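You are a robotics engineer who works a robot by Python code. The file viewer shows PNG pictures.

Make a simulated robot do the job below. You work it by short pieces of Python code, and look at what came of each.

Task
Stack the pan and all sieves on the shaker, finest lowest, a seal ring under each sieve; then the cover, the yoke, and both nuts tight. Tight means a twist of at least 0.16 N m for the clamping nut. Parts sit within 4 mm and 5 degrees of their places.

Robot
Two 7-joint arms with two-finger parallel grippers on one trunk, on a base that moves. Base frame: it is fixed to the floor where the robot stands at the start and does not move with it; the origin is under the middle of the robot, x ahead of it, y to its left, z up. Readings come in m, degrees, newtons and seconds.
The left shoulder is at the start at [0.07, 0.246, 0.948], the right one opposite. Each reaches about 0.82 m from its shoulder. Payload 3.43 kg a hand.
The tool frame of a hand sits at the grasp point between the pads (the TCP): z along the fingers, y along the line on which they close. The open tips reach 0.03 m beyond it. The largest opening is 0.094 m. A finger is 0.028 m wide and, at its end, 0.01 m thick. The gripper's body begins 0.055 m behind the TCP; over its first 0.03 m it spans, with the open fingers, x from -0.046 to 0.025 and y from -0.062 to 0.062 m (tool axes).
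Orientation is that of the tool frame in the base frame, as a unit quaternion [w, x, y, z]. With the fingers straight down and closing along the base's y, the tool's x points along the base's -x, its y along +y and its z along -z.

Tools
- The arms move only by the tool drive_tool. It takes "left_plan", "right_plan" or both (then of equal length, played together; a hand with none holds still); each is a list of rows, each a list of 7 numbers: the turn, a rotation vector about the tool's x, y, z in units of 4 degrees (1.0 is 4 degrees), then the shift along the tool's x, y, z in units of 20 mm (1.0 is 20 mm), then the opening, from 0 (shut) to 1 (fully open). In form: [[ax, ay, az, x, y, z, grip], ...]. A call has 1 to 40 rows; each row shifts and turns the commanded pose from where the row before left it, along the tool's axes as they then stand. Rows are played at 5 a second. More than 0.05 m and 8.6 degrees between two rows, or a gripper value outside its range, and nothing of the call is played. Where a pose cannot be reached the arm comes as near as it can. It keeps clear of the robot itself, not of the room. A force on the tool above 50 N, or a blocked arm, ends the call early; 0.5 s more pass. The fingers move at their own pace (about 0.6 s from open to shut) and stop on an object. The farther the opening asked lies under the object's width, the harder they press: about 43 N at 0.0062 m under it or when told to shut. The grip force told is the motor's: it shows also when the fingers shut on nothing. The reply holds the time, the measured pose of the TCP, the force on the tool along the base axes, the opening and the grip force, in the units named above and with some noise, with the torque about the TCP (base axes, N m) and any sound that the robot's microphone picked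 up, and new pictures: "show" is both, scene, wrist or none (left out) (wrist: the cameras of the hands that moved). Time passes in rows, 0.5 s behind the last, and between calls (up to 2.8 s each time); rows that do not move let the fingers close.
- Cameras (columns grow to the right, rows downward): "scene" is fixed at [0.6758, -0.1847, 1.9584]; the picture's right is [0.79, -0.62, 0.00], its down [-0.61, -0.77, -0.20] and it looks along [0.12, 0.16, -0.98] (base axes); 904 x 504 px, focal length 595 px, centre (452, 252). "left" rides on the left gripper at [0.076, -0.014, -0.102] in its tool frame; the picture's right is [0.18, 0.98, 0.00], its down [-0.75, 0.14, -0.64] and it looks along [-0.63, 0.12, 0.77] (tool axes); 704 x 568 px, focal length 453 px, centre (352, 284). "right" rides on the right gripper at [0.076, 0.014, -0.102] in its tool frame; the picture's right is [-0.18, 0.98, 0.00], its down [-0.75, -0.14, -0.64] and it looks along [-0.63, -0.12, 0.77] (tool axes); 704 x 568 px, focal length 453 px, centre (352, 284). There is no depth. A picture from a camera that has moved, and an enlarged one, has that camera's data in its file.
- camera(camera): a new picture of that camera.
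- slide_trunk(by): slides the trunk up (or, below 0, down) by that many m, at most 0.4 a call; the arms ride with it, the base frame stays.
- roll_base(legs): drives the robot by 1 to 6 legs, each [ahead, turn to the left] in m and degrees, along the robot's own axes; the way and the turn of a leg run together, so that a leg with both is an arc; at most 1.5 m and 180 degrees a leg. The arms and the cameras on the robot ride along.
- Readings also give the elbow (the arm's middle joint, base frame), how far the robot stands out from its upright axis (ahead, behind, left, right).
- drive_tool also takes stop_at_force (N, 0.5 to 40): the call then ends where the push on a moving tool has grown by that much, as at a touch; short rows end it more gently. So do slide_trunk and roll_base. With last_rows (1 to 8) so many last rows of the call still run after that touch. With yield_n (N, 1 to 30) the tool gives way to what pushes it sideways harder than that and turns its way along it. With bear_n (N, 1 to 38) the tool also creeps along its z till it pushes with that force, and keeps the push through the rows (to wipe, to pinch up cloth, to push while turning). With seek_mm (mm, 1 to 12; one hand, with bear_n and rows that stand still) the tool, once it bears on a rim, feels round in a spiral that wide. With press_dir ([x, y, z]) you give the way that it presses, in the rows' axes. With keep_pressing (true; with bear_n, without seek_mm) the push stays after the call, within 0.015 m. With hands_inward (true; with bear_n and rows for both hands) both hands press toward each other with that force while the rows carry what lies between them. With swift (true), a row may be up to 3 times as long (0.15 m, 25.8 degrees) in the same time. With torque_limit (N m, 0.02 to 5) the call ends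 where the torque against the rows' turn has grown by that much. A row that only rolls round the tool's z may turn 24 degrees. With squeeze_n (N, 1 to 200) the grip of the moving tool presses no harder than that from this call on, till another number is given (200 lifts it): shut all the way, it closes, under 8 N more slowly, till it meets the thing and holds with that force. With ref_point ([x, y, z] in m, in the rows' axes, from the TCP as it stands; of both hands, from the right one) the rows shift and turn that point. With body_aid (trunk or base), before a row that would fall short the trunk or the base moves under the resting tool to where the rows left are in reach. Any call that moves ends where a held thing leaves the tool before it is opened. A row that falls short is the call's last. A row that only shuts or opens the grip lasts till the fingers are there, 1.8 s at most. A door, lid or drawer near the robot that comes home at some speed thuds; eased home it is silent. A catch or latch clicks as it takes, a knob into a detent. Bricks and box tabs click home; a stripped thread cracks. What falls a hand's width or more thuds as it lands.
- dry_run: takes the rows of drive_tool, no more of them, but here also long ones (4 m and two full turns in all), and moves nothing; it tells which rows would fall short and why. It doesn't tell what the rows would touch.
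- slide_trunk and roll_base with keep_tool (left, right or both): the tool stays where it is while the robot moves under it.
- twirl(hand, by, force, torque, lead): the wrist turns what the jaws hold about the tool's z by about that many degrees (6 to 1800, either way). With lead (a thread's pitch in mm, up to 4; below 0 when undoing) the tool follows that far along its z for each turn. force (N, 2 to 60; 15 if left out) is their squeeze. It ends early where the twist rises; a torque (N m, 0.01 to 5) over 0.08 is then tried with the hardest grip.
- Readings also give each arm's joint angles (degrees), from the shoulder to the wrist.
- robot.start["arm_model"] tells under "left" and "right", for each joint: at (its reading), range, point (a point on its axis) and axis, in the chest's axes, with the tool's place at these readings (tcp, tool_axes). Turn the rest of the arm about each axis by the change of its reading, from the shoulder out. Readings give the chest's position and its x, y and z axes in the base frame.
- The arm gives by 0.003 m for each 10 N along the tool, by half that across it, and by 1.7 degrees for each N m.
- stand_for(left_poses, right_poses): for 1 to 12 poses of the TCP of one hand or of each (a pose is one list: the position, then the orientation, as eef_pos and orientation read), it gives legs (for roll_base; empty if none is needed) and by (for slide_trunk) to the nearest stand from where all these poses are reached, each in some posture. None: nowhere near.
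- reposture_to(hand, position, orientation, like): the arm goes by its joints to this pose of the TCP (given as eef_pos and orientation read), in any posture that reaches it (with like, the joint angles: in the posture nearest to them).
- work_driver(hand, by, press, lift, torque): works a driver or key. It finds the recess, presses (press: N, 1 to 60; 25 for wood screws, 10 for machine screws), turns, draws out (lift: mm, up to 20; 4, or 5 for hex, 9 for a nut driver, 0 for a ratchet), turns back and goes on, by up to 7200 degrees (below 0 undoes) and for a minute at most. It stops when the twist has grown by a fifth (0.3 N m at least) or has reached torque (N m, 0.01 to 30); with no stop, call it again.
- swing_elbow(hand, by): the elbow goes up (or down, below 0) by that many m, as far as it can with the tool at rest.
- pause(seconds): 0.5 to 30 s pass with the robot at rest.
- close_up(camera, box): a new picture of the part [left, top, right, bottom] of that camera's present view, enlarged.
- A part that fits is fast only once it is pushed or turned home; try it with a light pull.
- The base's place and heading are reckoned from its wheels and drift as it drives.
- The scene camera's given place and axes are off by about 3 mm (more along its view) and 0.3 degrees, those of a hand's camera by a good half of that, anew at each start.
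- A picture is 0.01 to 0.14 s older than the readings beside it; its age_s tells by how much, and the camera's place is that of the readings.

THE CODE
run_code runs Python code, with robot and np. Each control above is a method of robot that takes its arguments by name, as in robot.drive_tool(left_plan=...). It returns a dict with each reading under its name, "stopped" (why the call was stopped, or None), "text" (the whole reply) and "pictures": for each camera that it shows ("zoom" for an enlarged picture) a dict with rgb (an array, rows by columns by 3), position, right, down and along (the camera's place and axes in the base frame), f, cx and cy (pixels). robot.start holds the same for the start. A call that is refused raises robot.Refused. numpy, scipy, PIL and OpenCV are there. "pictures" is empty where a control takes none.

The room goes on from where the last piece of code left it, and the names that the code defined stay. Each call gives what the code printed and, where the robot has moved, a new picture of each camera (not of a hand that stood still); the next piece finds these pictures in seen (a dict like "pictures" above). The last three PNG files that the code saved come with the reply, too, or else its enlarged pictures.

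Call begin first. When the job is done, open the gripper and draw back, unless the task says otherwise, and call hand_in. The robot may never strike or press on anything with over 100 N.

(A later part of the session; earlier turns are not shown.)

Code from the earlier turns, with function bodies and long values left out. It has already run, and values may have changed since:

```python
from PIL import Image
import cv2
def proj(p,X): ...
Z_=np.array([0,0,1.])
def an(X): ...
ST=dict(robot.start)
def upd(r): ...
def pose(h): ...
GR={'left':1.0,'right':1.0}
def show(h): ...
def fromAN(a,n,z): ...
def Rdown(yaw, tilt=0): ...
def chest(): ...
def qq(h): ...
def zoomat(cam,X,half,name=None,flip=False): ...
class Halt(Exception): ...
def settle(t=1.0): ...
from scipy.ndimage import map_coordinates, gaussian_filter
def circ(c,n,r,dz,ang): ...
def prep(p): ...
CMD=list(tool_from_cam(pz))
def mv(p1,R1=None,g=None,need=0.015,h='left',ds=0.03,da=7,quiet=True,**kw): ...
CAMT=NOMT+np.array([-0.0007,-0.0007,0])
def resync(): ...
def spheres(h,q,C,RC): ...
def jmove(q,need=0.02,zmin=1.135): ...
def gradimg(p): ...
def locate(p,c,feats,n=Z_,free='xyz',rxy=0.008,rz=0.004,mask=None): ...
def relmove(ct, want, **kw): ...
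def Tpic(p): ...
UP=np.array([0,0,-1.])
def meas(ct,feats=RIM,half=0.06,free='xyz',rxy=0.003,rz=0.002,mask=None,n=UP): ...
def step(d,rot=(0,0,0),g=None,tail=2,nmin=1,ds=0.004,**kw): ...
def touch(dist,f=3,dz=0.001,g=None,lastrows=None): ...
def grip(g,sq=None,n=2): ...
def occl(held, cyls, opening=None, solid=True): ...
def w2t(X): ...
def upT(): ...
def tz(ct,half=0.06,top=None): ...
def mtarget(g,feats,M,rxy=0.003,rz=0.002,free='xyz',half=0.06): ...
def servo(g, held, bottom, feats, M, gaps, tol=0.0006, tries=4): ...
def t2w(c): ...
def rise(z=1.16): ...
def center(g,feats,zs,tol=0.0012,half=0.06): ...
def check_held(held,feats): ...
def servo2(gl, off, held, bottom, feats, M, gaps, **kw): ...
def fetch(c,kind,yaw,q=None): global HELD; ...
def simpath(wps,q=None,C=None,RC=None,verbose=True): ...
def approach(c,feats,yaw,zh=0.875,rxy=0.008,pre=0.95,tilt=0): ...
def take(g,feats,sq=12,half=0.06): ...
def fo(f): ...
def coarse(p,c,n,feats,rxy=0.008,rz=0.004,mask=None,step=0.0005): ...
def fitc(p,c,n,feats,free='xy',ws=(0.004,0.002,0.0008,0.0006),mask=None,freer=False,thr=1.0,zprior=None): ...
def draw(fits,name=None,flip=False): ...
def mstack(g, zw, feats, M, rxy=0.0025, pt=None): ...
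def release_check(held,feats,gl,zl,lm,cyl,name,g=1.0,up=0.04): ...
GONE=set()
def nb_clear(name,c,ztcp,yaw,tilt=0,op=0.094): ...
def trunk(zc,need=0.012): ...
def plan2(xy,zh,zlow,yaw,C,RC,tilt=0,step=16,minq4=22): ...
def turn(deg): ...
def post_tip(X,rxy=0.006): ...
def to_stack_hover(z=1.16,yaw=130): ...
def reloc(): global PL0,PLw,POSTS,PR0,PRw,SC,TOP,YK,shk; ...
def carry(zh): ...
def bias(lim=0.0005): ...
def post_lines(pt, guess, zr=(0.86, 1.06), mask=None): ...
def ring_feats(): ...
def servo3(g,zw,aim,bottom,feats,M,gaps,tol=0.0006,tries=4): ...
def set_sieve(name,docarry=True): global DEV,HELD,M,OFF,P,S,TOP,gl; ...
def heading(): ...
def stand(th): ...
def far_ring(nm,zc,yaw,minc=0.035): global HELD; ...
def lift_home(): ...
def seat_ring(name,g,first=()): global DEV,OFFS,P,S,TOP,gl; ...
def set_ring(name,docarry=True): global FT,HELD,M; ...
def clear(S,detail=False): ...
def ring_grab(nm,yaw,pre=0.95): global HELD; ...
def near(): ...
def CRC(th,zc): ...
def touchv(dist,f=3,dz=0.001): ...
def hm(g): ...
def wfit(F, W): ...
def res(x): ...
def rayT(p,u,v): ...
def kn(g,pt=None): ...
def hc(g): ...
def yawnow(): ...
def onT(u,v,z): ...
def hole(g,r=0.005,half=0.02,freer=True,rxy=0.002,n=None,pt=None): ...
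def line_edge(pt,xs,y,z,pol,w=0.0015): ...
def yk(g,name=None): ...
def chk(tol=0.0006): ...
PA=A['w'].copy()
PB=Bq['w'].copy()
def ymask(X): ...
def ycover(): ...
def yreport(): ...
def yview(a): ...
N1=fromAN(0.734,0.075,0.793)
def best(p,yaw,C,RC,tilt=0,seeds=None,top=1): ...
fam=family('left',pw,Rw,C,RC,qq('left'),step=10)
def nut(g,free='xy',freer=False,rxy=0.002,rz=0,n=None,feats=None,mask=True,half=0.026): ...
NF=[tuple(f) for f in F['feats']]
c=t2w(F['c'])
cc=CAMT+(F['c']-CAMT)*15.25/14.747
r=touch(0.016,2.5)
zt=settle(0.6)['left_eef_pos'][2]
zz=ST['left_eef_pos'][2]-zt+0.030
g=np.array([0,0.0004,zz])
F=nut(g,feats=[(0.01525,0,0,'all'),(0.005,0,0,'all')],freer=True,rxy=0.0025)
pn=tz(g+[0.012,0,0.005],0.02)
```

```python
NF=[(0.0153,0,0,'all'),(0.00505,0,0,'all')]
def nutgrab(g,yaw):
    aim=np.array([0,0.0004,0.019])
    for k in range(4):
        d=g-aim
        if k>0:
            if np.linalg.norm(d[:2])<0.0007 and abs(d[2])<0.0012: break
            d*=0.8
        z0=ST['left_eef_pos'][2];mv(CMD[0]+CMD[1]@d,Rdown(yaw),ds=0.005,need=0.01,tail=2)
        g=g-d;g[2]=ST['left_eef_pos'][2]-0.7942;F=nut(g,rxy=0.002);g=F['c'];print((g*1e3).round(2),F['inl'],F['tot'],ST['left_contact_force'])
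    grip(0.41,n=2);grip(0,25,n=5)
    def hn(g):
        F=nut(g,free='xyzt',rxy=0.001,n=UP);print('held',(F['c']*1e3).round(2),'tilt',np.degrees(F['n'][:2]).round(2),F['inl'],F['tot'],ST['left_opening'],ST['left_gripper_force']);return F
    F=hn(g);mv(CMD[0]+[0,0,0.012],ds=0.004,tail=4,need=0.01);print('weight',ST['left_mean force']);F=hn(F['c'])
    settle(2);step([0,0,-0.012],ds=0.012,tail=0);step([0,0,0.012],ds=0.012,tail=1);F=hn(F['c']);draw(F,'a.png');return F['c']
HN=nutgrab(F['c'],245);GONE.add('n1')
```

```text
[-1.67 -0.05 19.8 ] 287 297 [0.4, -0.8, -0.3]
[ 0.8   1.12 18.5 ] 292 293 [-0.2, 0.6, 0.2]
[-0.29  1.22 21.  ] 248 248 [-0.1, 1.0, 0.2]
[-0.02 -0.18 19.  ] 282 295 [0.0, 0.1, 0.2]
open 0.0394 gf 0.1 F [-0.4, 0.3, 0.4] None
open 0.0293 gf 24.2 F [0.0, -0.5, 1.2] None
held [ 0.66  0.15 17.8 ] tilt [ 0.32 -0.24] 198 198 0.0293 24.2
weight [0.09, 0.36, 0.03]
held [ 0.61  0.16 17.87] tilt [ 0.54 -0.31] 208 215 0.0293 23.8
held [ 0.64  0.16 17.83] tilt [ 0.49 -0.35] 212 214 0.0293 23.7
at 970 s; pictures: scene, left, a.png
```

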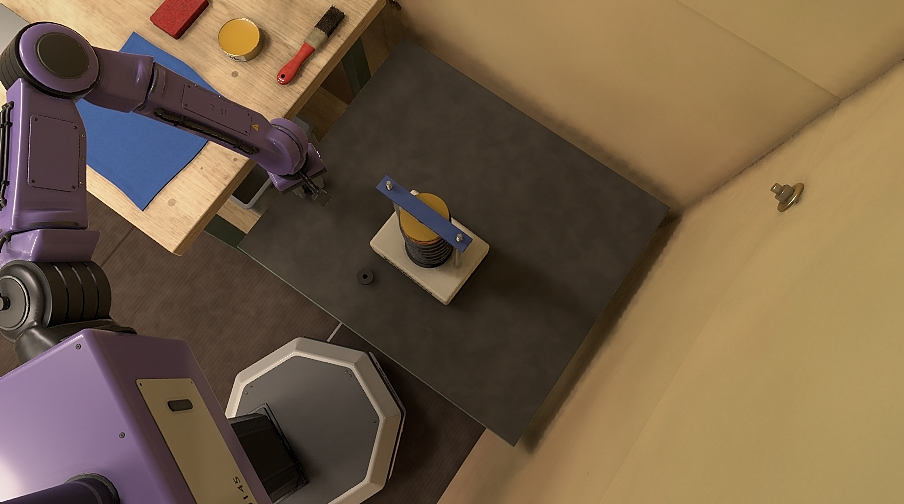

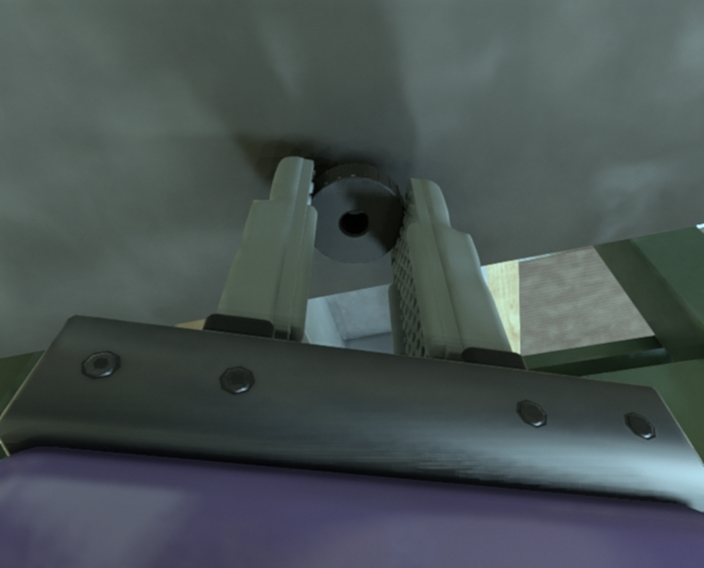

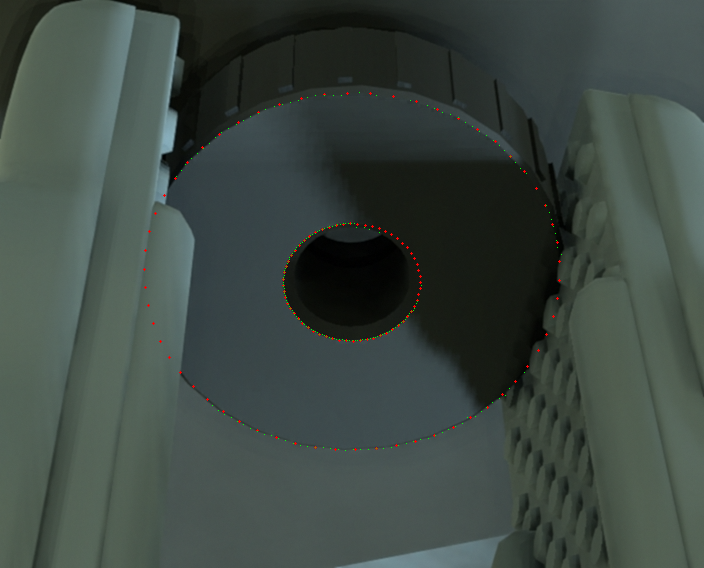

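```python
def chk(tol=0.0008):
    F=nut(HN,free='xy',rxy=0.0002,n=UP);print('nut',((F['c']-HN)*1e3).round(2),F['inl'],F['tot'],ST['left_opening'])
    if np.linalg.norm(F['c']-HN)>tol or ST['left_opening']<0.028: draw(F,'a.png');raise Halt('nut moved')
mv(fromAN(0.734,0.05,0.90),Rdown(245),need=0.012,ds=0.01);chk()
mv(fromAN(0.76,0.03,1.0),Rdown(225),need=0.025,ds=0.015)
mv(fromAN(0.79,-0.02,1.16),Rdown(200),need=0.025,ds=0.015);chk()
YN=200
mv([PA[0],PA[1],1.092+0.032+0.036],Rdown(YN),need=0.02,ds=0.015,tail=2);show('left');chk()
print(w2t(PA)*1e3)
pt=tz(w2t(PA),0.03);Image.fromarray(pt['rgb']).save('a.png')
```

```text
nut [-0.01  0.01  0.  ] 225 225 0.0293
nut [-0.04 -0.02  0.  ] 166 167 0.0293
left p [0.7745 0.1022 1.1599] an [ 0.7705 -0.1287  1.1599] z [ 0.  0. -1.] y [-0.603  0.798  0.   ] F [0.0, -1.2, 0.5] M [0.01, -0.02, -0.04] open 0.0293 24.2 
   q [139.2, 40.4, 44.2, 102.6, -29.9, -90.0, 112.6] elbow an [0.613 0.16  1.415] chest [0.2598, -0.0571, 1.254]
nut [-0.06  0.01  0.  ] 163 163 0.0293
[-0.2528 -1.7266 68.6905]
at 981 s; pictures: scene, left, a.png
```

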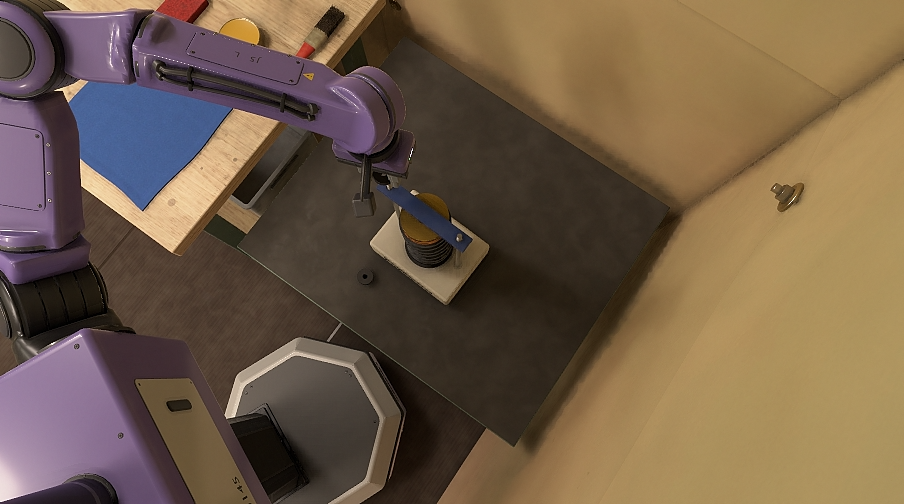

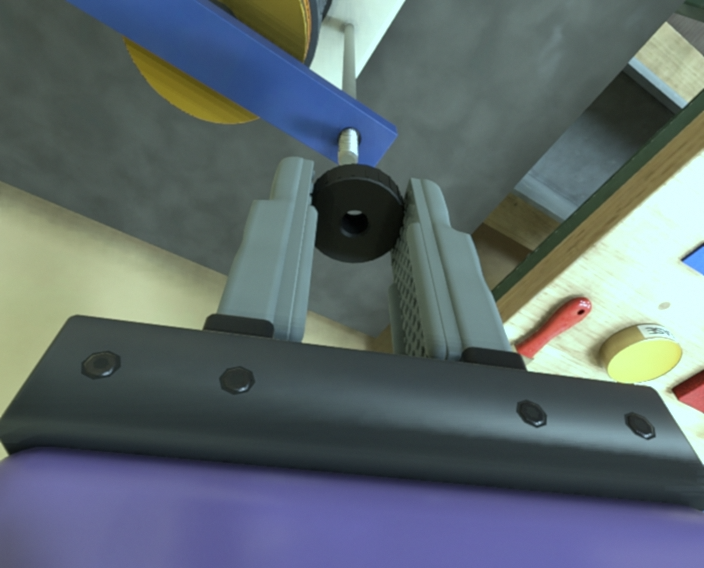

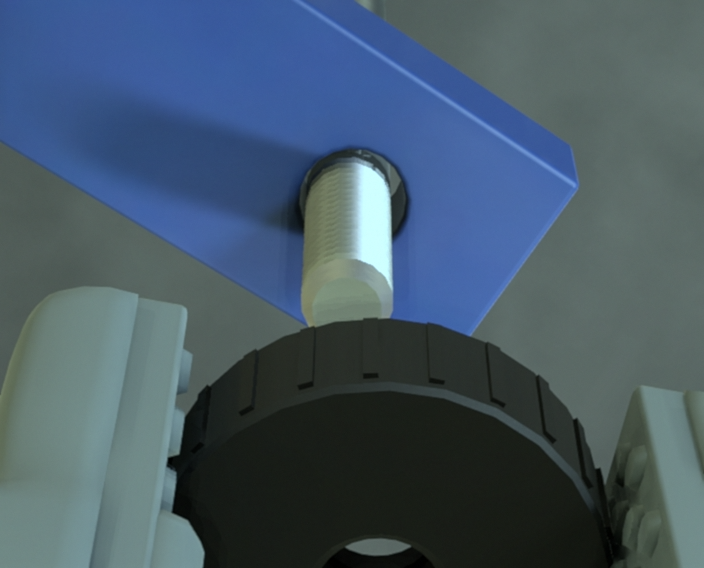

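```python
U_=(PA-PB);U_[2]=0;U_/=np.linalg.norm(U_);W_=np.cross(Z_,U_)
print(an(U_),an(W_))
def nmask(X,held):
    return occl(held,[(0.0165,0,0.014)])(X)
def yedge(pt,O,ul,wl,up,along,across,s_list,off,dz,held,w=0.003):
    # blue->not blue edge; O: post tip guess (tool frame); returns measured offsets across the edge
    G=prep(pt);vals=[];pts=[]
    for s in s_list:
        ts=np.arange(off-w,off+w,0.00003);X=O+along*s+across*ts[:,None]+up*dz;uv=proj(pt,X)
        if uv.min()<3 or uv[:,0].max()>700 or uv[:,1].max()>564: continue
        ok=nmask(X,held) if held is not None else occl(np.zeros(3),[])(X)
        I=np.stack([map_coordinates(G[...,k],[uv[:,1]-0.5,uv[:,0]-0.5],order=1) for k in range(3)],-1);b=(I[:,2]-0.5*(I[:,0]+I[:,1]))/(I.sum(1)+20)
        gr=(b[:-10]-b[10:])*(ok[:-10]&ok[10:]);k=gr.argmax()
        if gr[k]>0.03 and ok[max(0,k-10):k+20].all(): vals.append(ts[k+5]);pts.append(uv[k+5])
    return (np.median(vals) if len(vals)>=3 else np.nan),len(vals),pts
def ylm(O,sg,held,pt=None,name=None,off=(0.013,0.017)):
    R=pose('left')[1];ul=R.T@U_*sg;wl=R.T@W_;up=upT()
    if pt is None: pt=tz(O+up*-0.022+[0.008,0,0],0.04)
    e1,n1,p1=yedge(pt,O,ul,wl,up,ul,wl,np.arange(-0.02,0.014,0.001),off[0],-0.0315,held)
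    e2,n2,p2=yedge(pt,O,ul,wl,up,wl,ul,np.arange(-0.011,0.0115,0.0005),off[1],-0.022,held)
    if name:
        im=np.ascontiguousarray(pt['rgb']).copy()
        for u_ in p1+p2: cv2.circle(im,(int(u_[0]),int(u_[1])),2,(255,0,0),-1)
        Image.fromarray(im).save(name)
    return e1,e2,n1,n2,ul,wl
YN=170;RN=Rdown(YN)
mv(np.array([PA[0],PA[1],1.092+0.032+0.03])-RN@[0.009,0,0],RN,need=0.02,tail=2)
def tipfit(PX):
    g=w2t([PX[0],PX[1],1.092]);pt=tz(g+[0.004,0,0.012],0.036);ft=[(0.003,0,0,'all'),(0.004,-0.0015,0,'near')];M=lambda X:nmask(X,HN)
    c=coarse(pt,g,upT(),ft,0.0035,0,M,step=0.0002);F=fitc(pt,c,upT(),ft,free='xy',ws=(0.0004,0.0003),mask=M);return F,pt
T,pt=tipfit(PA);print(T['c']*1e3,t2w(T['c']),T['inl'],T['tot']);draw(T,'a.png')
o=ylm(T['c'],1,HN,pt,'b.png');print(o[:4]);YOFF=o[:2]
```

```text
[0.0395 0.9992 0.    ] [-0.9992  0.0395  0.    ]
[ 6.7815 -0.1287 60.1734] [0.7774 0.1005 1.0921] 146 146
(np.float64(0.013390000000000056), np.float64(0.016940000000000052), 34, 45)
at 983 s; pictures: scene, left, a.png, b.png
```

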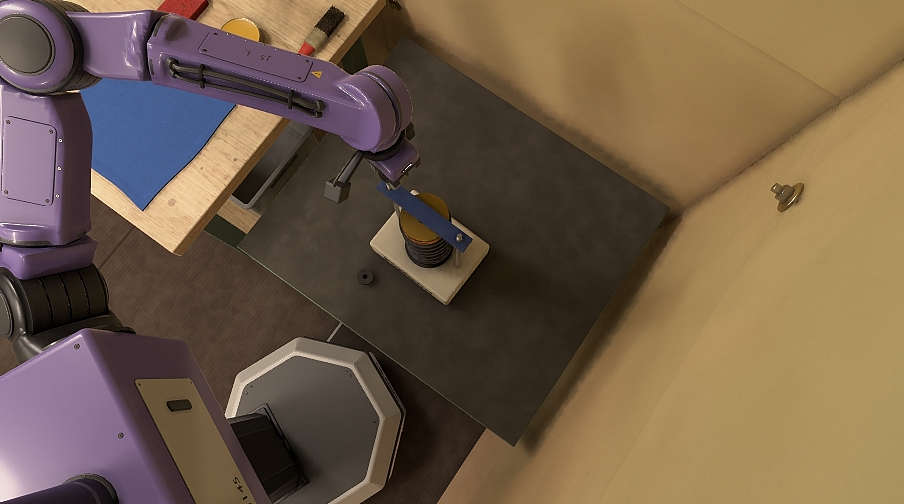

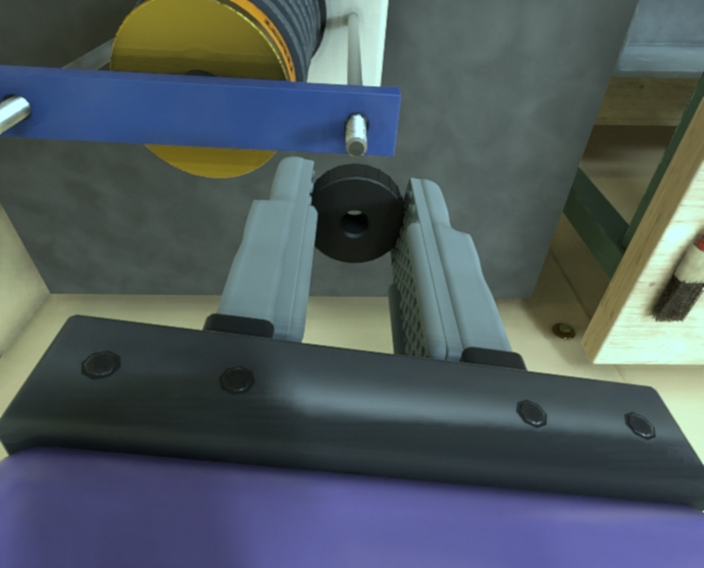

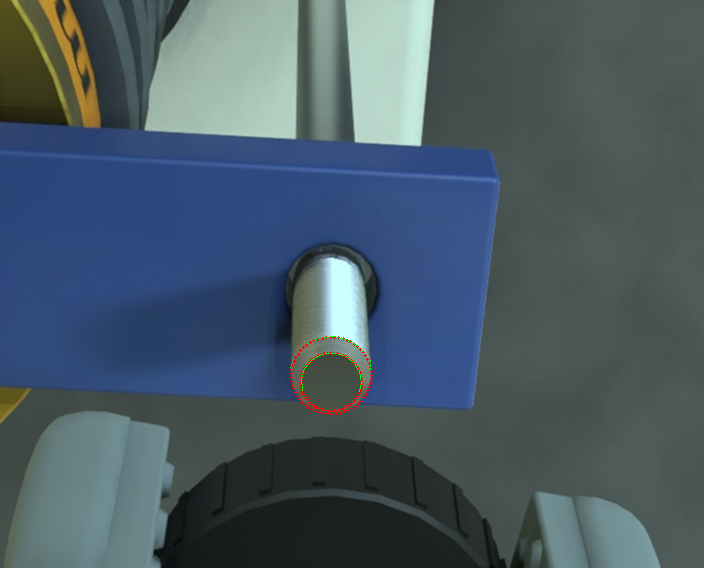

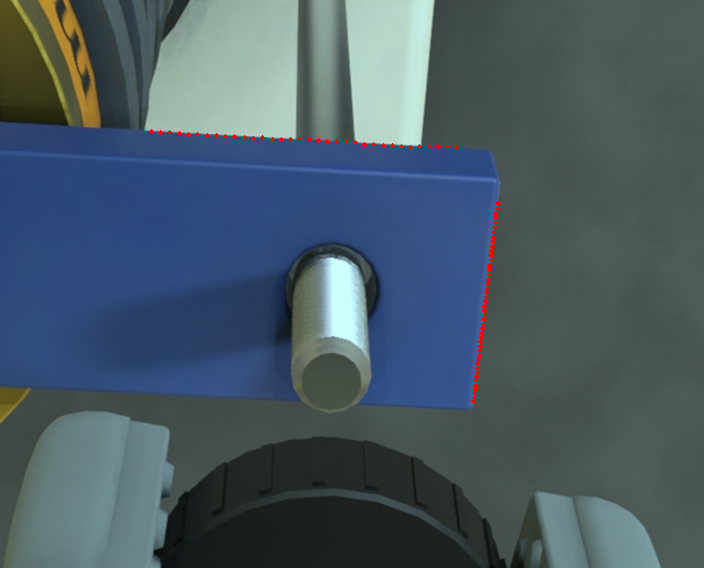

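```python
def postest(O,sg,name=None):
    O=np.array(O,float);O[2]=pose('left')[0][2]-1.092
    e1,e2,n1,n2,ul,wl=ylm(O,sg,HN,None,name,YOFF)
    if np.isnan(e1) or np.isnan(e2): raise Halt('edges lost %d %d'%(n1,n2))
    O2=O+(e1-YOFF[0])*wl+(e2-YOFF[1])*ul;print('post',(O2*1e3).round(2),n1,n2,ST['left_contact_force']);return O2
def nutservo(O,sg,aim,gaps=(0.010,0.002),tol=0.00045,tries=6):
    for gi,gap in enumerate(gaps):
        for k in range(tries if gi==len(gaps)-1 else 1):
            d=O-np.array([aim[0],aim[1],aim[2]+gap])
            if k>0:
                if np.linalg.norm(d[:2])<tol: break
                d[2]=0;d*=0.75
            step(d,ds=0.005);O=postest(O-d,sg,'a.png')
    return O
AIM=np.array([0.0003,0.0002,0.0323])
O=nutservo(T['c'],1,AIM)
z0=ST['left_eef_pos'][2];r=touch(0.012,3);print(bool(r['stopped']),r['left_contact_force'],r['left_moment'],z0-r['left_eef_pos'][2],r['left_eef_pos'])
O=postest(O,1,'a.png');F=nut(HN,free='xyzt',rxy=0.0005,n=UP);print(F['c']*1e3,np.degrees(F['n'][:2]),F['inl']);draw(F,'b.png')
```

```text
post [ 1.07  0.55 43.7 ] 34 29 [-0.6, 1.0, -0.2]
post [ 1.09 -0.69 33.  ] 34 19 [-0.7, 0.1, -0.7]
post [-0.37  0.73 33.1 ] 34 23 [0.1, 0.9, -0.9]
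post [ 0.34  0.09 33.2 ] 34 20 [-0.5, -0.1, 0.0]
False [0.4, -0.3, -0.3] [-0.03, 0.01, -0.04] 0.011800000000000033 [0.7779, 0.1005, 1.1134]
post [-0.05  0.08 21.4 ] 34 14 [0.4, -0.3, -0.3]
[ 1.9206  0.0281 16.7228] [-1.0665 -0.0133] 164
at 990 s; pictures: scene, left, a.png, b.png
```

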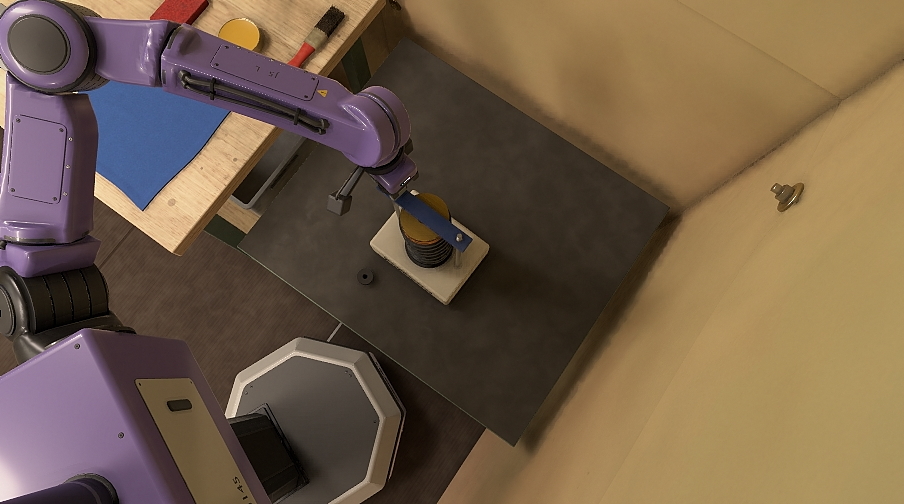

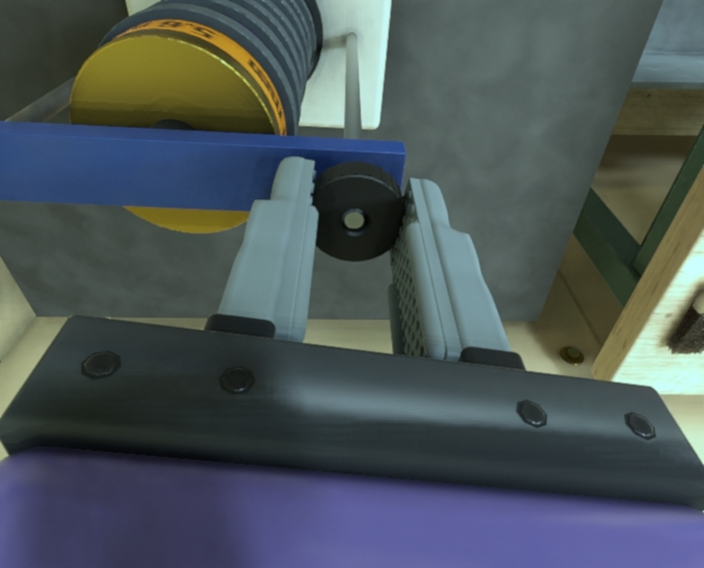

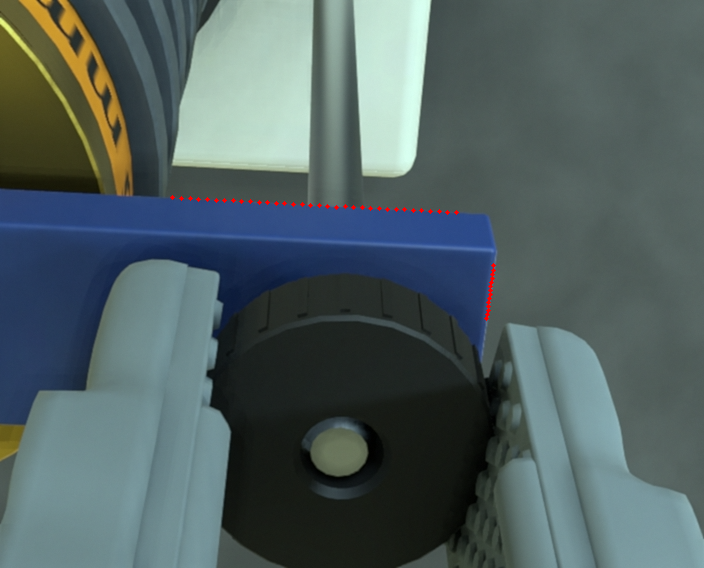

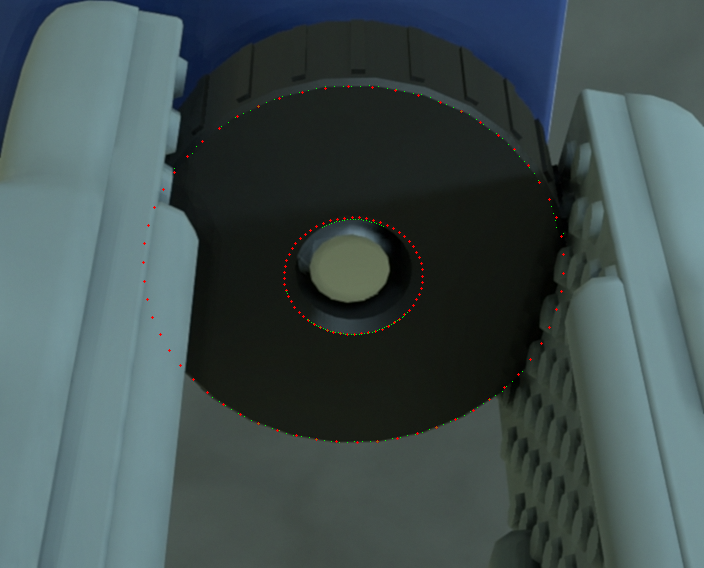

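```python
print(settle(0.8)['left_mean force'],ST['left_eef_pos'])
z0=ST['left_eef_pos'][2];r=touch(0.013,3,dz=0.0007);print(bool(r['stopped']),r['left_contact_force'],r['left_moment'],z0-r['left_eef_pos'][2],r['left_eef_pos'],r.get('heard'))
print(r['text'])
print(settle(0.8)['left_mean force'],ST['left_eef_pos'])
F=nut(HN,free='xyzt',rxy=0.001,n=UP);print(F['c']*1e3,np.degrees(F['n'][:2]),F['inl']);draw(F,'b.png')
zoomat('scene',PA-[0,0,0.01],0.04,'a.png')
```

```text
[0.05, 0.23, -0.54] [0.7781, 0.1004, 1.1132]
True [-0.2, 0.2, 0.5] [-0.04, 0.03, -0.03] 0.0009999999999998899 [0.7773, 0.1013, 1.1122] None
time_s: 992.4
left_eef_pos: [0.7773, 0.1013, 1.1122]
left_orientation: [0.002, -0.063, 0.998, -0.001]
left_contact_force: [-0.2, 0.2, 0.5]
left_moment: [-0.04, 0.03, -0.03]
left_opening: 0.029
left_gripper_force: 20.9
left_joint angles: [128.9, 44.0, 50.1, 103.9, -39.7, -88.6, 86.1]
left_elbow: [0.56, 0.344, 1.3787]
right_eef_pos: [-0.0024, -0.2731, 0.6972]
right_orientation: [-0.034, 0.298, 0.954, 0.004]
right_contact_force: [0.5, -0.3, 0.1]
right_moment: [0.02, 0.0, 0.0]
right_opening: 0.0941
right_gripper_force: 0.0
right_joint angles: [12.0, 0.1, 0.3, 93.8, -29.3, 93.5, 0.6]
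right_elbow: [0.3329, -0.3164, 0.9659]
left joints allow a turn about the tool's z of: [300.0, -150.0]
trunk travel left (down, up): [-0.833, 0.007]
robot x, y, heading: [0.2619, -0.0618, -6.0]
stands out: [0.554, 0.317, 0.511, 0.309]
chest position: [0.2589, -0.0577, 1.2542]
chest axes: [[0.9945, -0.1044, -0.0001], [0.1044, 0.9945, 0.0], [0.0001, 0.0, 1.0]]
stopped in row 7 (left hand): the force on the tool changed by as much as was asked; the commanded pose now lies on the row's line, as far along as the tool got
[-0.09, -0.07, 0.5] [0.7774, 0.1013, 1.1122]
[ 1.5733  0.0888 17.2529] [-0.7111  0.0994] 217
at 993 s; pictures: scene, b.png, a.png
```

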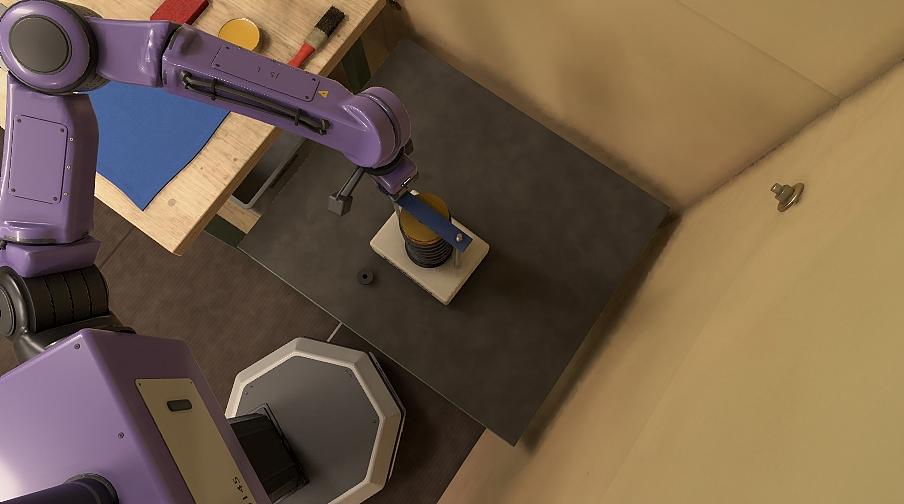

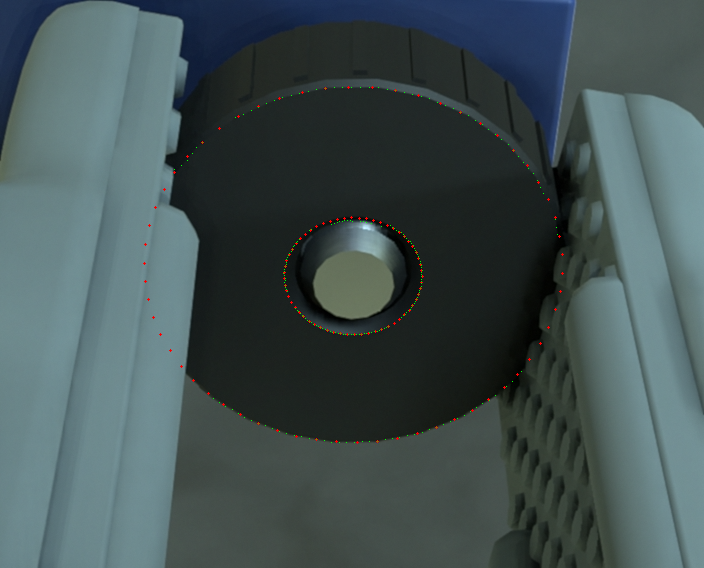

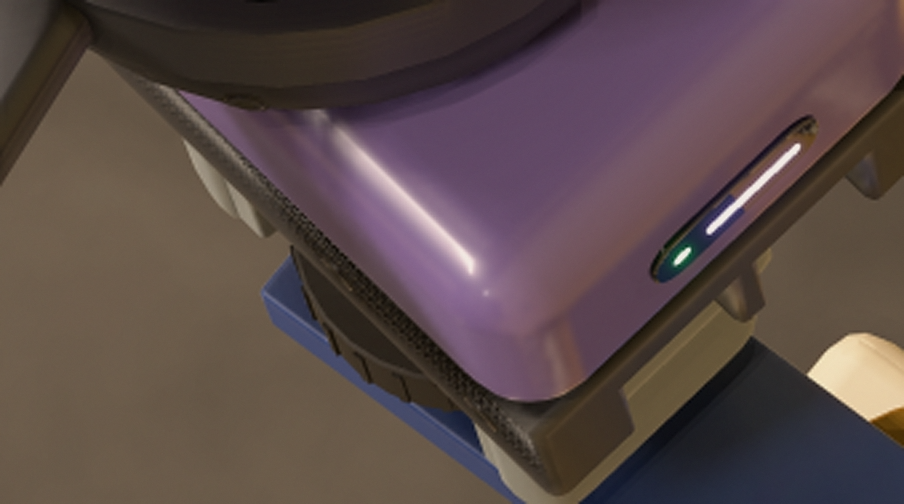

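```python
grip(0.40,n=3);grip(0.48,n=1);CMD[1]=RN
def nutm(g,name=None,rxy=0.002):
    pt=tz(g,0.026);M=occl(np.zeros(3),[]);ft=[(0.0153,0,0,'all')]
    c=coarse(pt,g,upT(),NF,rxy,0.0,M,step=0.0002);F=fitc(pt,c,upT(),NF,free='xyz',ws=(0.0005,0.0004,0.0003),mask=M)
    print('nut',(F['c']*1e3).round(2),F['inl'],F['tot'],'world',t2w(F['c']),'yaw %.1f'%yawnow())
    if name: draw(F,name)
    return F
F=nutm(np.array([0.0008,0.0002,0.018]),'a.png');L=[(yawnow(),F['c'],pose('left')[0])]
for yw in (230,110,50,170):
    mv(CMD[0],Rdown(yw),need=0.01,da=8,tail=2);F=nutm(np.array([0.0,0.0002,F['c'][2]]),'b.png',rxy=0.003);L.append((yawnow(),F['c'],pose('left')[0]))
for l in L: print(l)
```

```text
open 0.0379 gf 0.1 F [-0.1, 0.6, -1.2] None
open 0.0451 gf 0.1 F [-0.4, 0.1, 0.9] None
nut [ 1.42  0.09 17.54] 270 280 world [0.7764 0.1006 1.0937] yaw 170.2
nut [ 1.34  1.37 17.87] 276 283 world [0.7768 0.0999 1.093 ] yaw -130.0
nut [ 1.33 -0.72 18.09] 260 264 world [0.7772 0.1005 1.0933] yaw 110.1
nut [-0.75 -1.1  17.77] 277 282 world [0.7762 0.1009 1.0927] yaw 50.2
nut [ 1.85  0.41 18.34] 270 282 world [0.776  0.0999 1.0919] yaw 169.9
(np.float64(170.22426365517998), array([0.0014, 0.0001, 0.0175]), array([0.7775, 0.1014, 1.112 ]))
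(np.float64(-130.0012525701496), array([0.0013, 0.0014, 0.0179]), array([0.7777, 0.1013, 1.111 ]))
(np.float64(110.12584263913529), array([ 0.0013, -0.0007,  0.0181]), array([0.7787, 0.1001, 1.1111]))
(np.float64(50.15733839811577), array([-0.0008, -0.0011,  0.0178]), array([0.7773, 0.1013, 1.1114]))
(np.float64(169.88034120978034), array([0.0019, 0.0004, 0.0183]), array([0.7779, 0.0999, 1.1111]))
at 1008 s; pictures: scene, left, a.png, b.png
```

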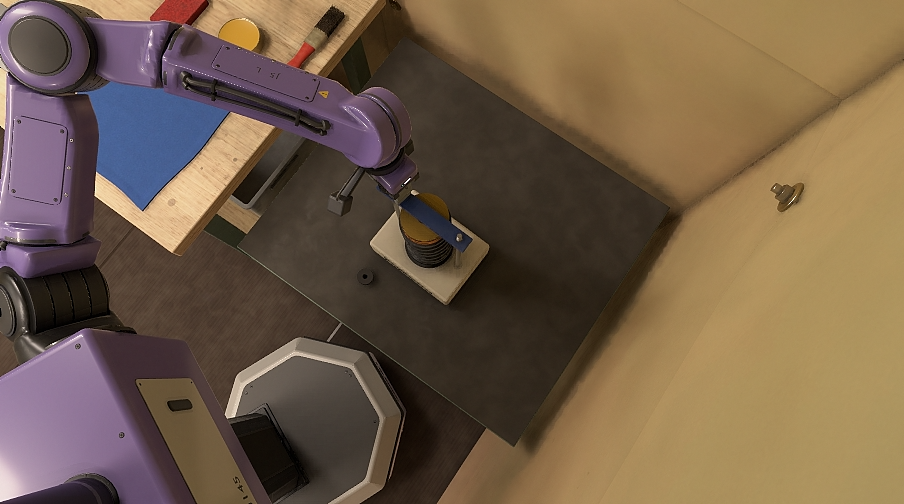

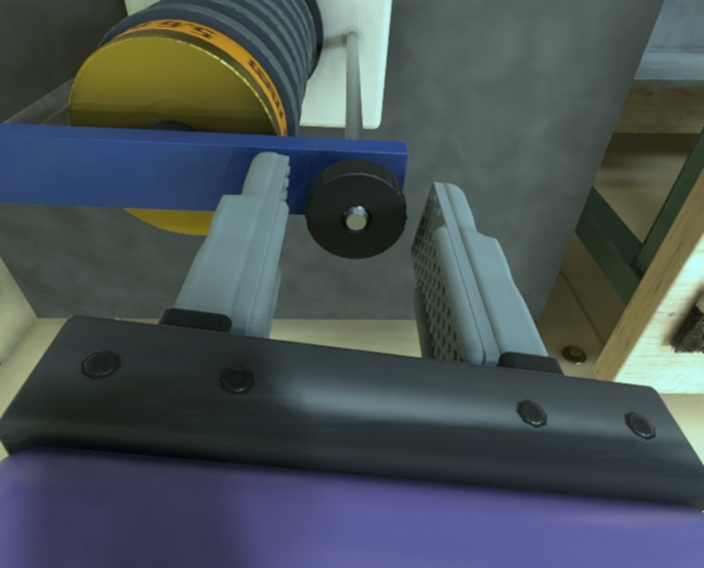

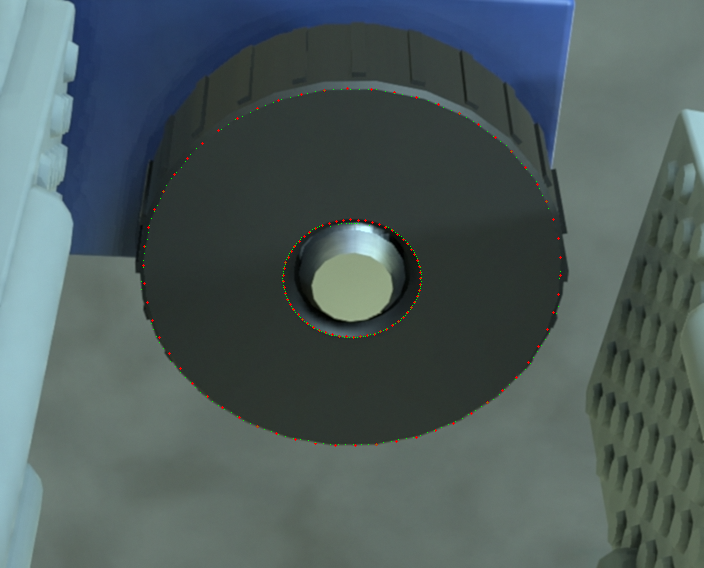

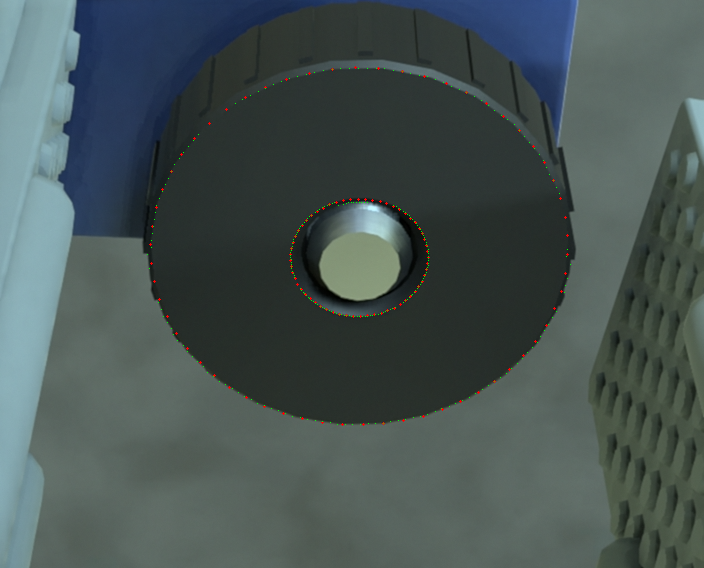

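```python
AX=np.array([0.0003,0.0002,0])
def ncenter(F,z=None,tol=0.0006):
    for k in range(5):
        d=F['c']-AX;d[2]=0 if z is None else F['c'][2]-z
        if np.linalg.norm(d[:2])<tol and abs(d[2])<0.0012: break
        d*=0.8;step(d);F=nutm(F['c']-d,rxy=0.002)
    return F
def depth(F,guess,name=None):
    pt=F['p'];up=upT();best=None
    gx,gy=gradimg(pt);ang=np.linspace(0,2*np.pi,60,endpoint=False);sc=[];hs=np.arange(guess-0.004,guess+0.004,0.0001)
    for h in hs:
        c=F['c']+up*h;X,rad=circ(c,up,0.003,0,ang);uv=proj(pt,X);nn=proj(pt,X+rad*1e-4)-uv;nn/=np.linalg.norm(nn,axis=1)[:,None];U=np.clip(uv.astype(int),0,[703,567])
        d=gx[U[:,1],U[:,0]]*nn[:,0:1]+gy[U[:,1],U[:,0]]*nn[:,1:2];sc.append(np.clip(np.linalg.norm(d,axis=1),0,5).sum())
    h=hs[np.argmax(sc)];T=fitc(pt,F['c']+up*h,up,[(0.003,0,0,'all')],free='xy',ws=(0.0004,0.0003))
    v=T['c']-CAMT;w=F['c']-CAMT;A_m=np.stack([v,-up],1);s=np.linalg.lstsq(A_m,w,rcond=None)[0];lat=(v*s[0]-up*s[1]-w)
    print('tip above nut top %.2f mm'%(s[1]*1e3),'lateral',(lat*1e3).round(2),T['inl'],T['tot'])
    if name: draw([F,T],name)
    return s[1]
F=ncenter(F);h0=depth(F,-0.001,'a.png')
r=upd(robot.twirl(hand='left',by=180,force=12,torque=0.06,lead=1.25));print(r['text'])
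resync();GR['left']=ST['left_opening']/0.094
F=nutm(F['c'],rxy=0.003);h1=depth(F,h0+0.001,'b.png')
```

```text
nut [-0.   -0.53 18.31] 278 283 world [0.7761 0.0996 1.0933] yaw 170.1
nut [-0.48  0.22 18.1 ] 270 279 world [0.7752 0.1004 1.0924] yaw 170.1
nut [ 0.94  0.15 17.95] 266 272 world [0.7758 0.0997 1.093 ] yaw 170.0
nut [ 0.29  0.71 17.87] 268 277 world [0.7754 0.1002 1.0933] yaw 170.1
tip above nut top 1.05 mm lateral [0. 0. 0.] 156 156
time_s: 1019.8
left_eef_pos: [0.7767, 0.1005, 1.1104]
left_orientation: [0.0, 0.998, 0.061, 0.001]
left_contact_force: [0.2, 0.6, -0.3]
left_mean force: [-0.05, -0.49, -0.73]
left_moment: [0.01, 0.01, 0.0]
left_opening: 0.045
left_gripper_force: 0.0
left_joint angles: [131.2, 42.5, 46.9, 104.2, -38.6, -86.0, -95.8]
left_elbow: [0.5547, 0.3397, 1.3894]
right_eef_pos: [-0.0025, -0.2732, 0.6972]
right_orientation: [-0.034, 0.298, 0.954, 0.004]
right_contact_force: [-0.4, -0.7, 0.3]
right_mean force: [-0.23, 0.0, 0.2]
right_moment: [-0.02, -0.02, -0.01]
right_opening: 0.0941
right_gripper_force: 0.0
right_joint angles: [11.9, 0.1, 0.3, 93.6, -29.3, 93.4, 0.6]
right_elbow: [0.3315, -0.3154, 0.9627]
trunk travel left (down, up): [-0.833, 0.007]
robot x, y, heading: [0.2619, -0.0618, -6.0]
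stands out: [0.597, 0.317, 0.506, 0.309]
chest position: [0.2582, -0.0591, 1.2532]
chest axes: [[0.9945, -0.1043, 0.0], [0.1043, 0.9945, 0.0001], [0.0, -0.0001, 1.0]]
fingers rolled: 180.0
strokes: 2
nut [ 0.76  0.1  17.23] 302 302 world [0.7772 0.0998 1.093 ] yaw -10.0
tip above nut top 1.69 mm lateral [-0. -0. -0.] 160 160
at 1020 s; pictures: scene, left, a.png, b.png
```

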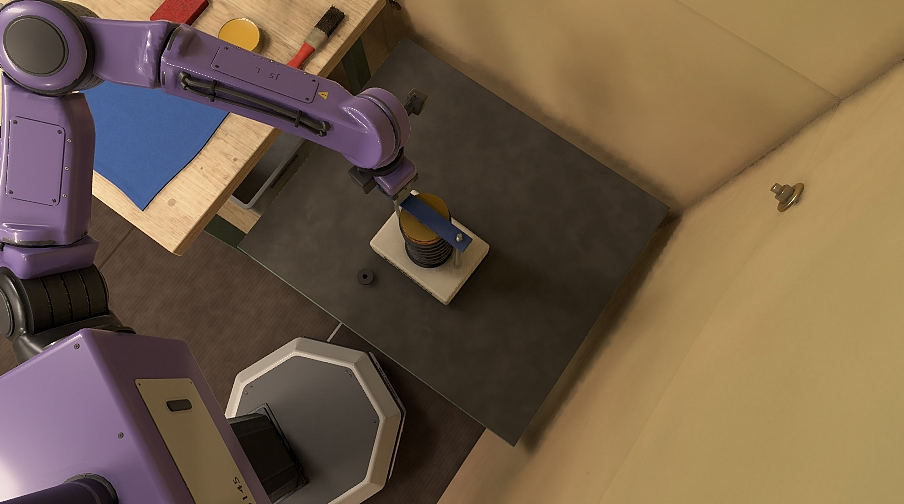

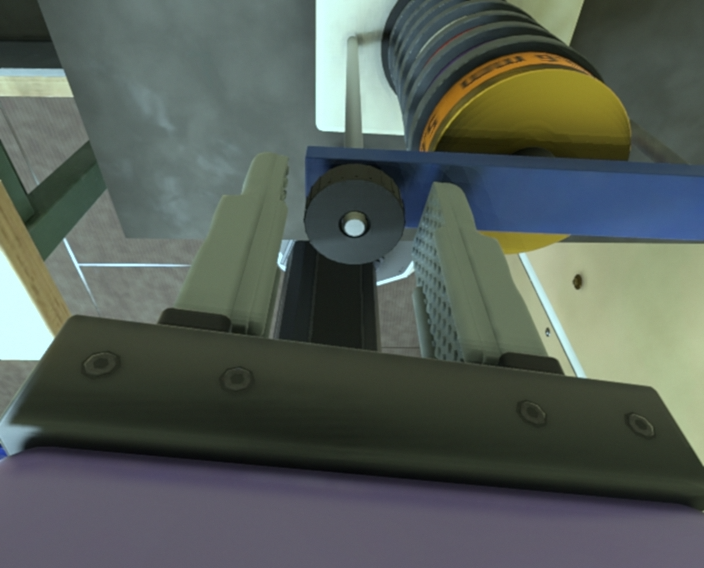

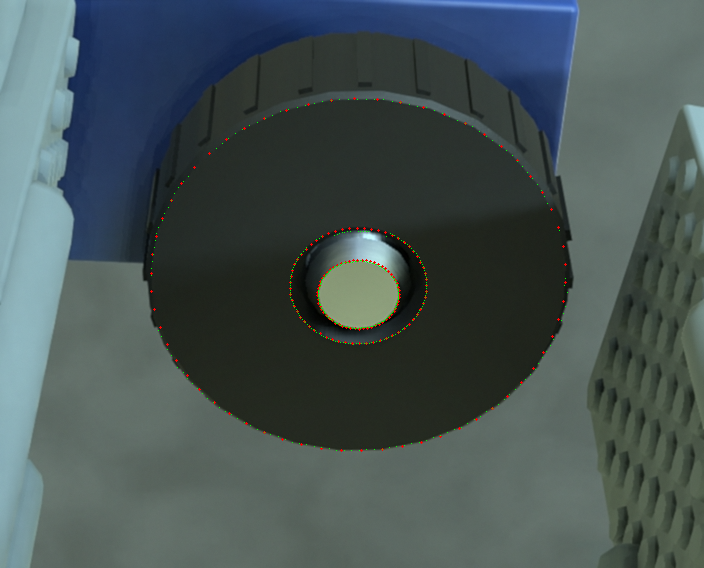

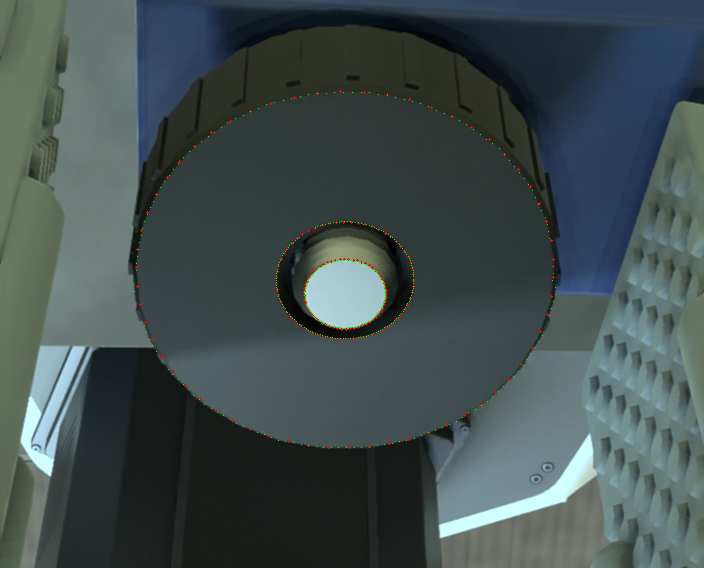

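```python
r=upd(robot.twirl(hand='left',by=1080,force=12,torque=0.06,lead=1.25));print('\n'.join(l for l in r['text'].split('\n') if not l.startswith(('right','chest','stands','robot','trunk'))))
resync();GR['left']=ST['left_opening']/0.094
F=nutm(F['c'],rxy=0.003);h2=depth(F,h1+0.00375,'b.png')
```

```text
time_s: 1082.7
left_eef_pos: [0.777, 0.1001, 1.1071]
left_orientation: [0.0, 0.849, -0.529, -0.001]
left_contact_force: [0.2, 0.5, -0.6]
left_mean force: [0.14, 0.05, 0.04]
left_moment: [-0.01, 0.01, 0.02]
left_opening: 0.045
left_gripper_force: 0.0
left_joint angles: [135.6, 38.7, 40.2, 104.1, -35.8, -80.5, -171.2]
left_elbow: [0.5526, 0.3242, 1.4081]
fingers rolled: 970.0
strokes: 6
nut [ 0.84  0.63 17.61] 255 274 world [0.7769 0.0991 1.0892] yaw -80.9
tip above nut top 4.97 mm lateral [0.01 0.03 0.  ] 159 159
at 1083 s; pictures: scene, left, b.png
```

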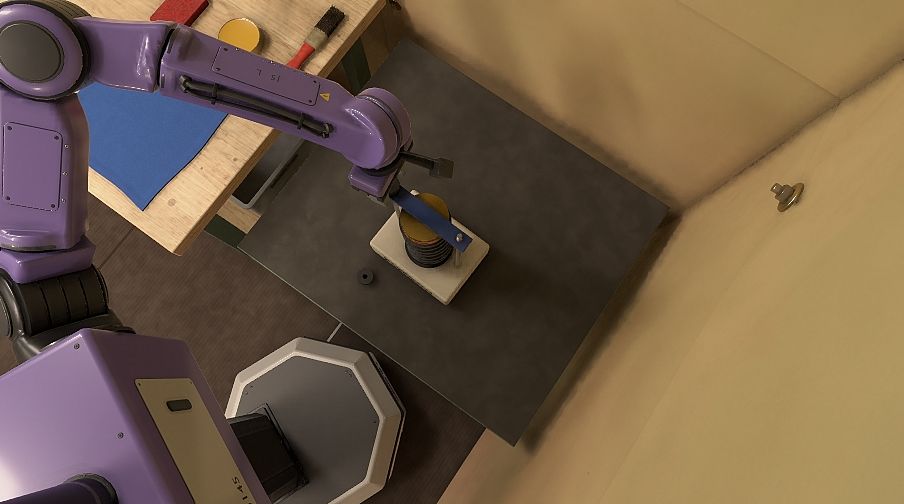

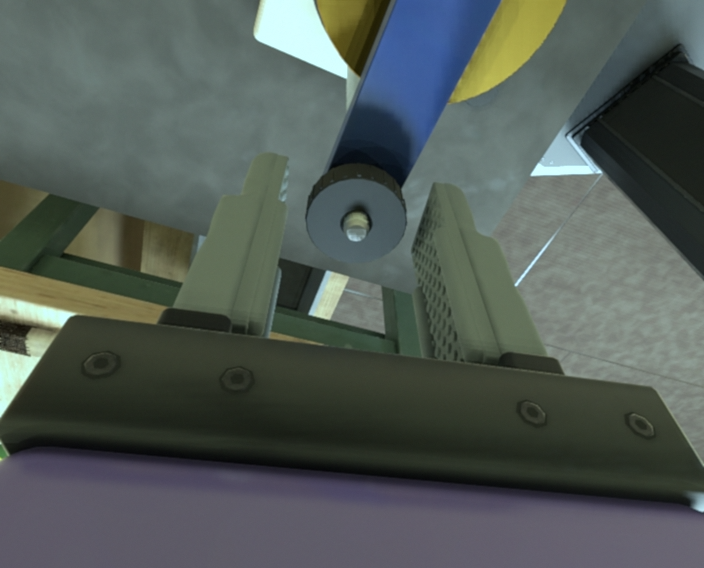

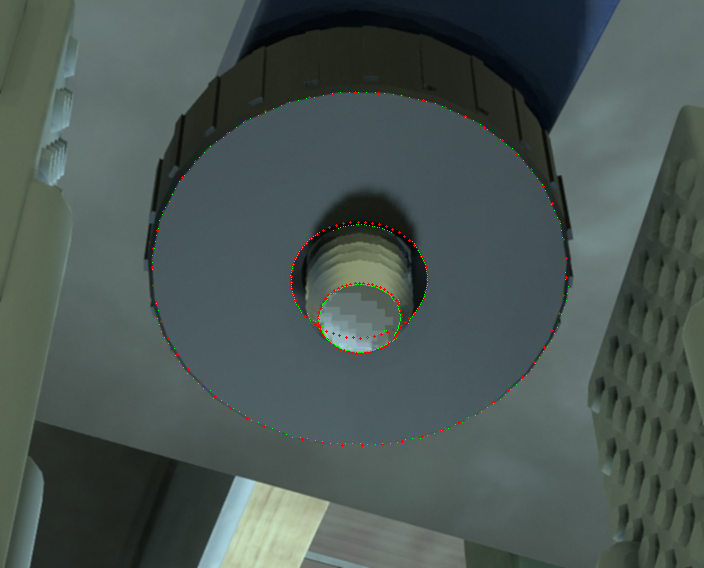

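```python
CMD[1]=Rdown(yawnow());GR['left']=0.5
mv(CMD[0]+[0,0,0.05],need=0.01,ds=0.012)
mv(CMD[0],Rdown(20),need=0.02,da=8);mv(CMD[0],Rdown(120),need=0.02,da=8);show('left')
pv=fromAN(0.725,-0.035,1.065);Rv=Rdown(116,-45)
print(simpath([(fromAN(0.74,-0.05,1.15),Rdown(116,-20)),(pv,Rv)]))
```

```text
left p [0.7763 0.1014 1.1574] an [ 0.772  -0.13    1.1574] z [ 0.003  0.001 -1.   ] y [0.681 0.732 0.003] F [0.1, -0.3, 0.1] M [-0.02, 0.0, 0.04] open 0.0474 0.1 
   q [157.8, 1.5, 6.3, 102.4, 13.3, -65.2, -11.5] elbow an [0.517 0.02  1.509] chest [0.2583, -0.0584, 1.2544]
[ 0.74 -0.05  1.15] True [169.  69.  19. 127. -49. -74.  21.] clear 0.086 lim 1
[ 0.725 -0.035  1.065] True [155. 130.  26. 138. -83. -82.   7.] clear 0.108 lim 1
(True, np.float64(0.0856334456350096), np.float64(1.0), array([154.9063, 129.6936,  26.1718, 138.1098, -82.6871, -81.8221,   7.2064]))
at 1091 s; pictures: scene, left
```

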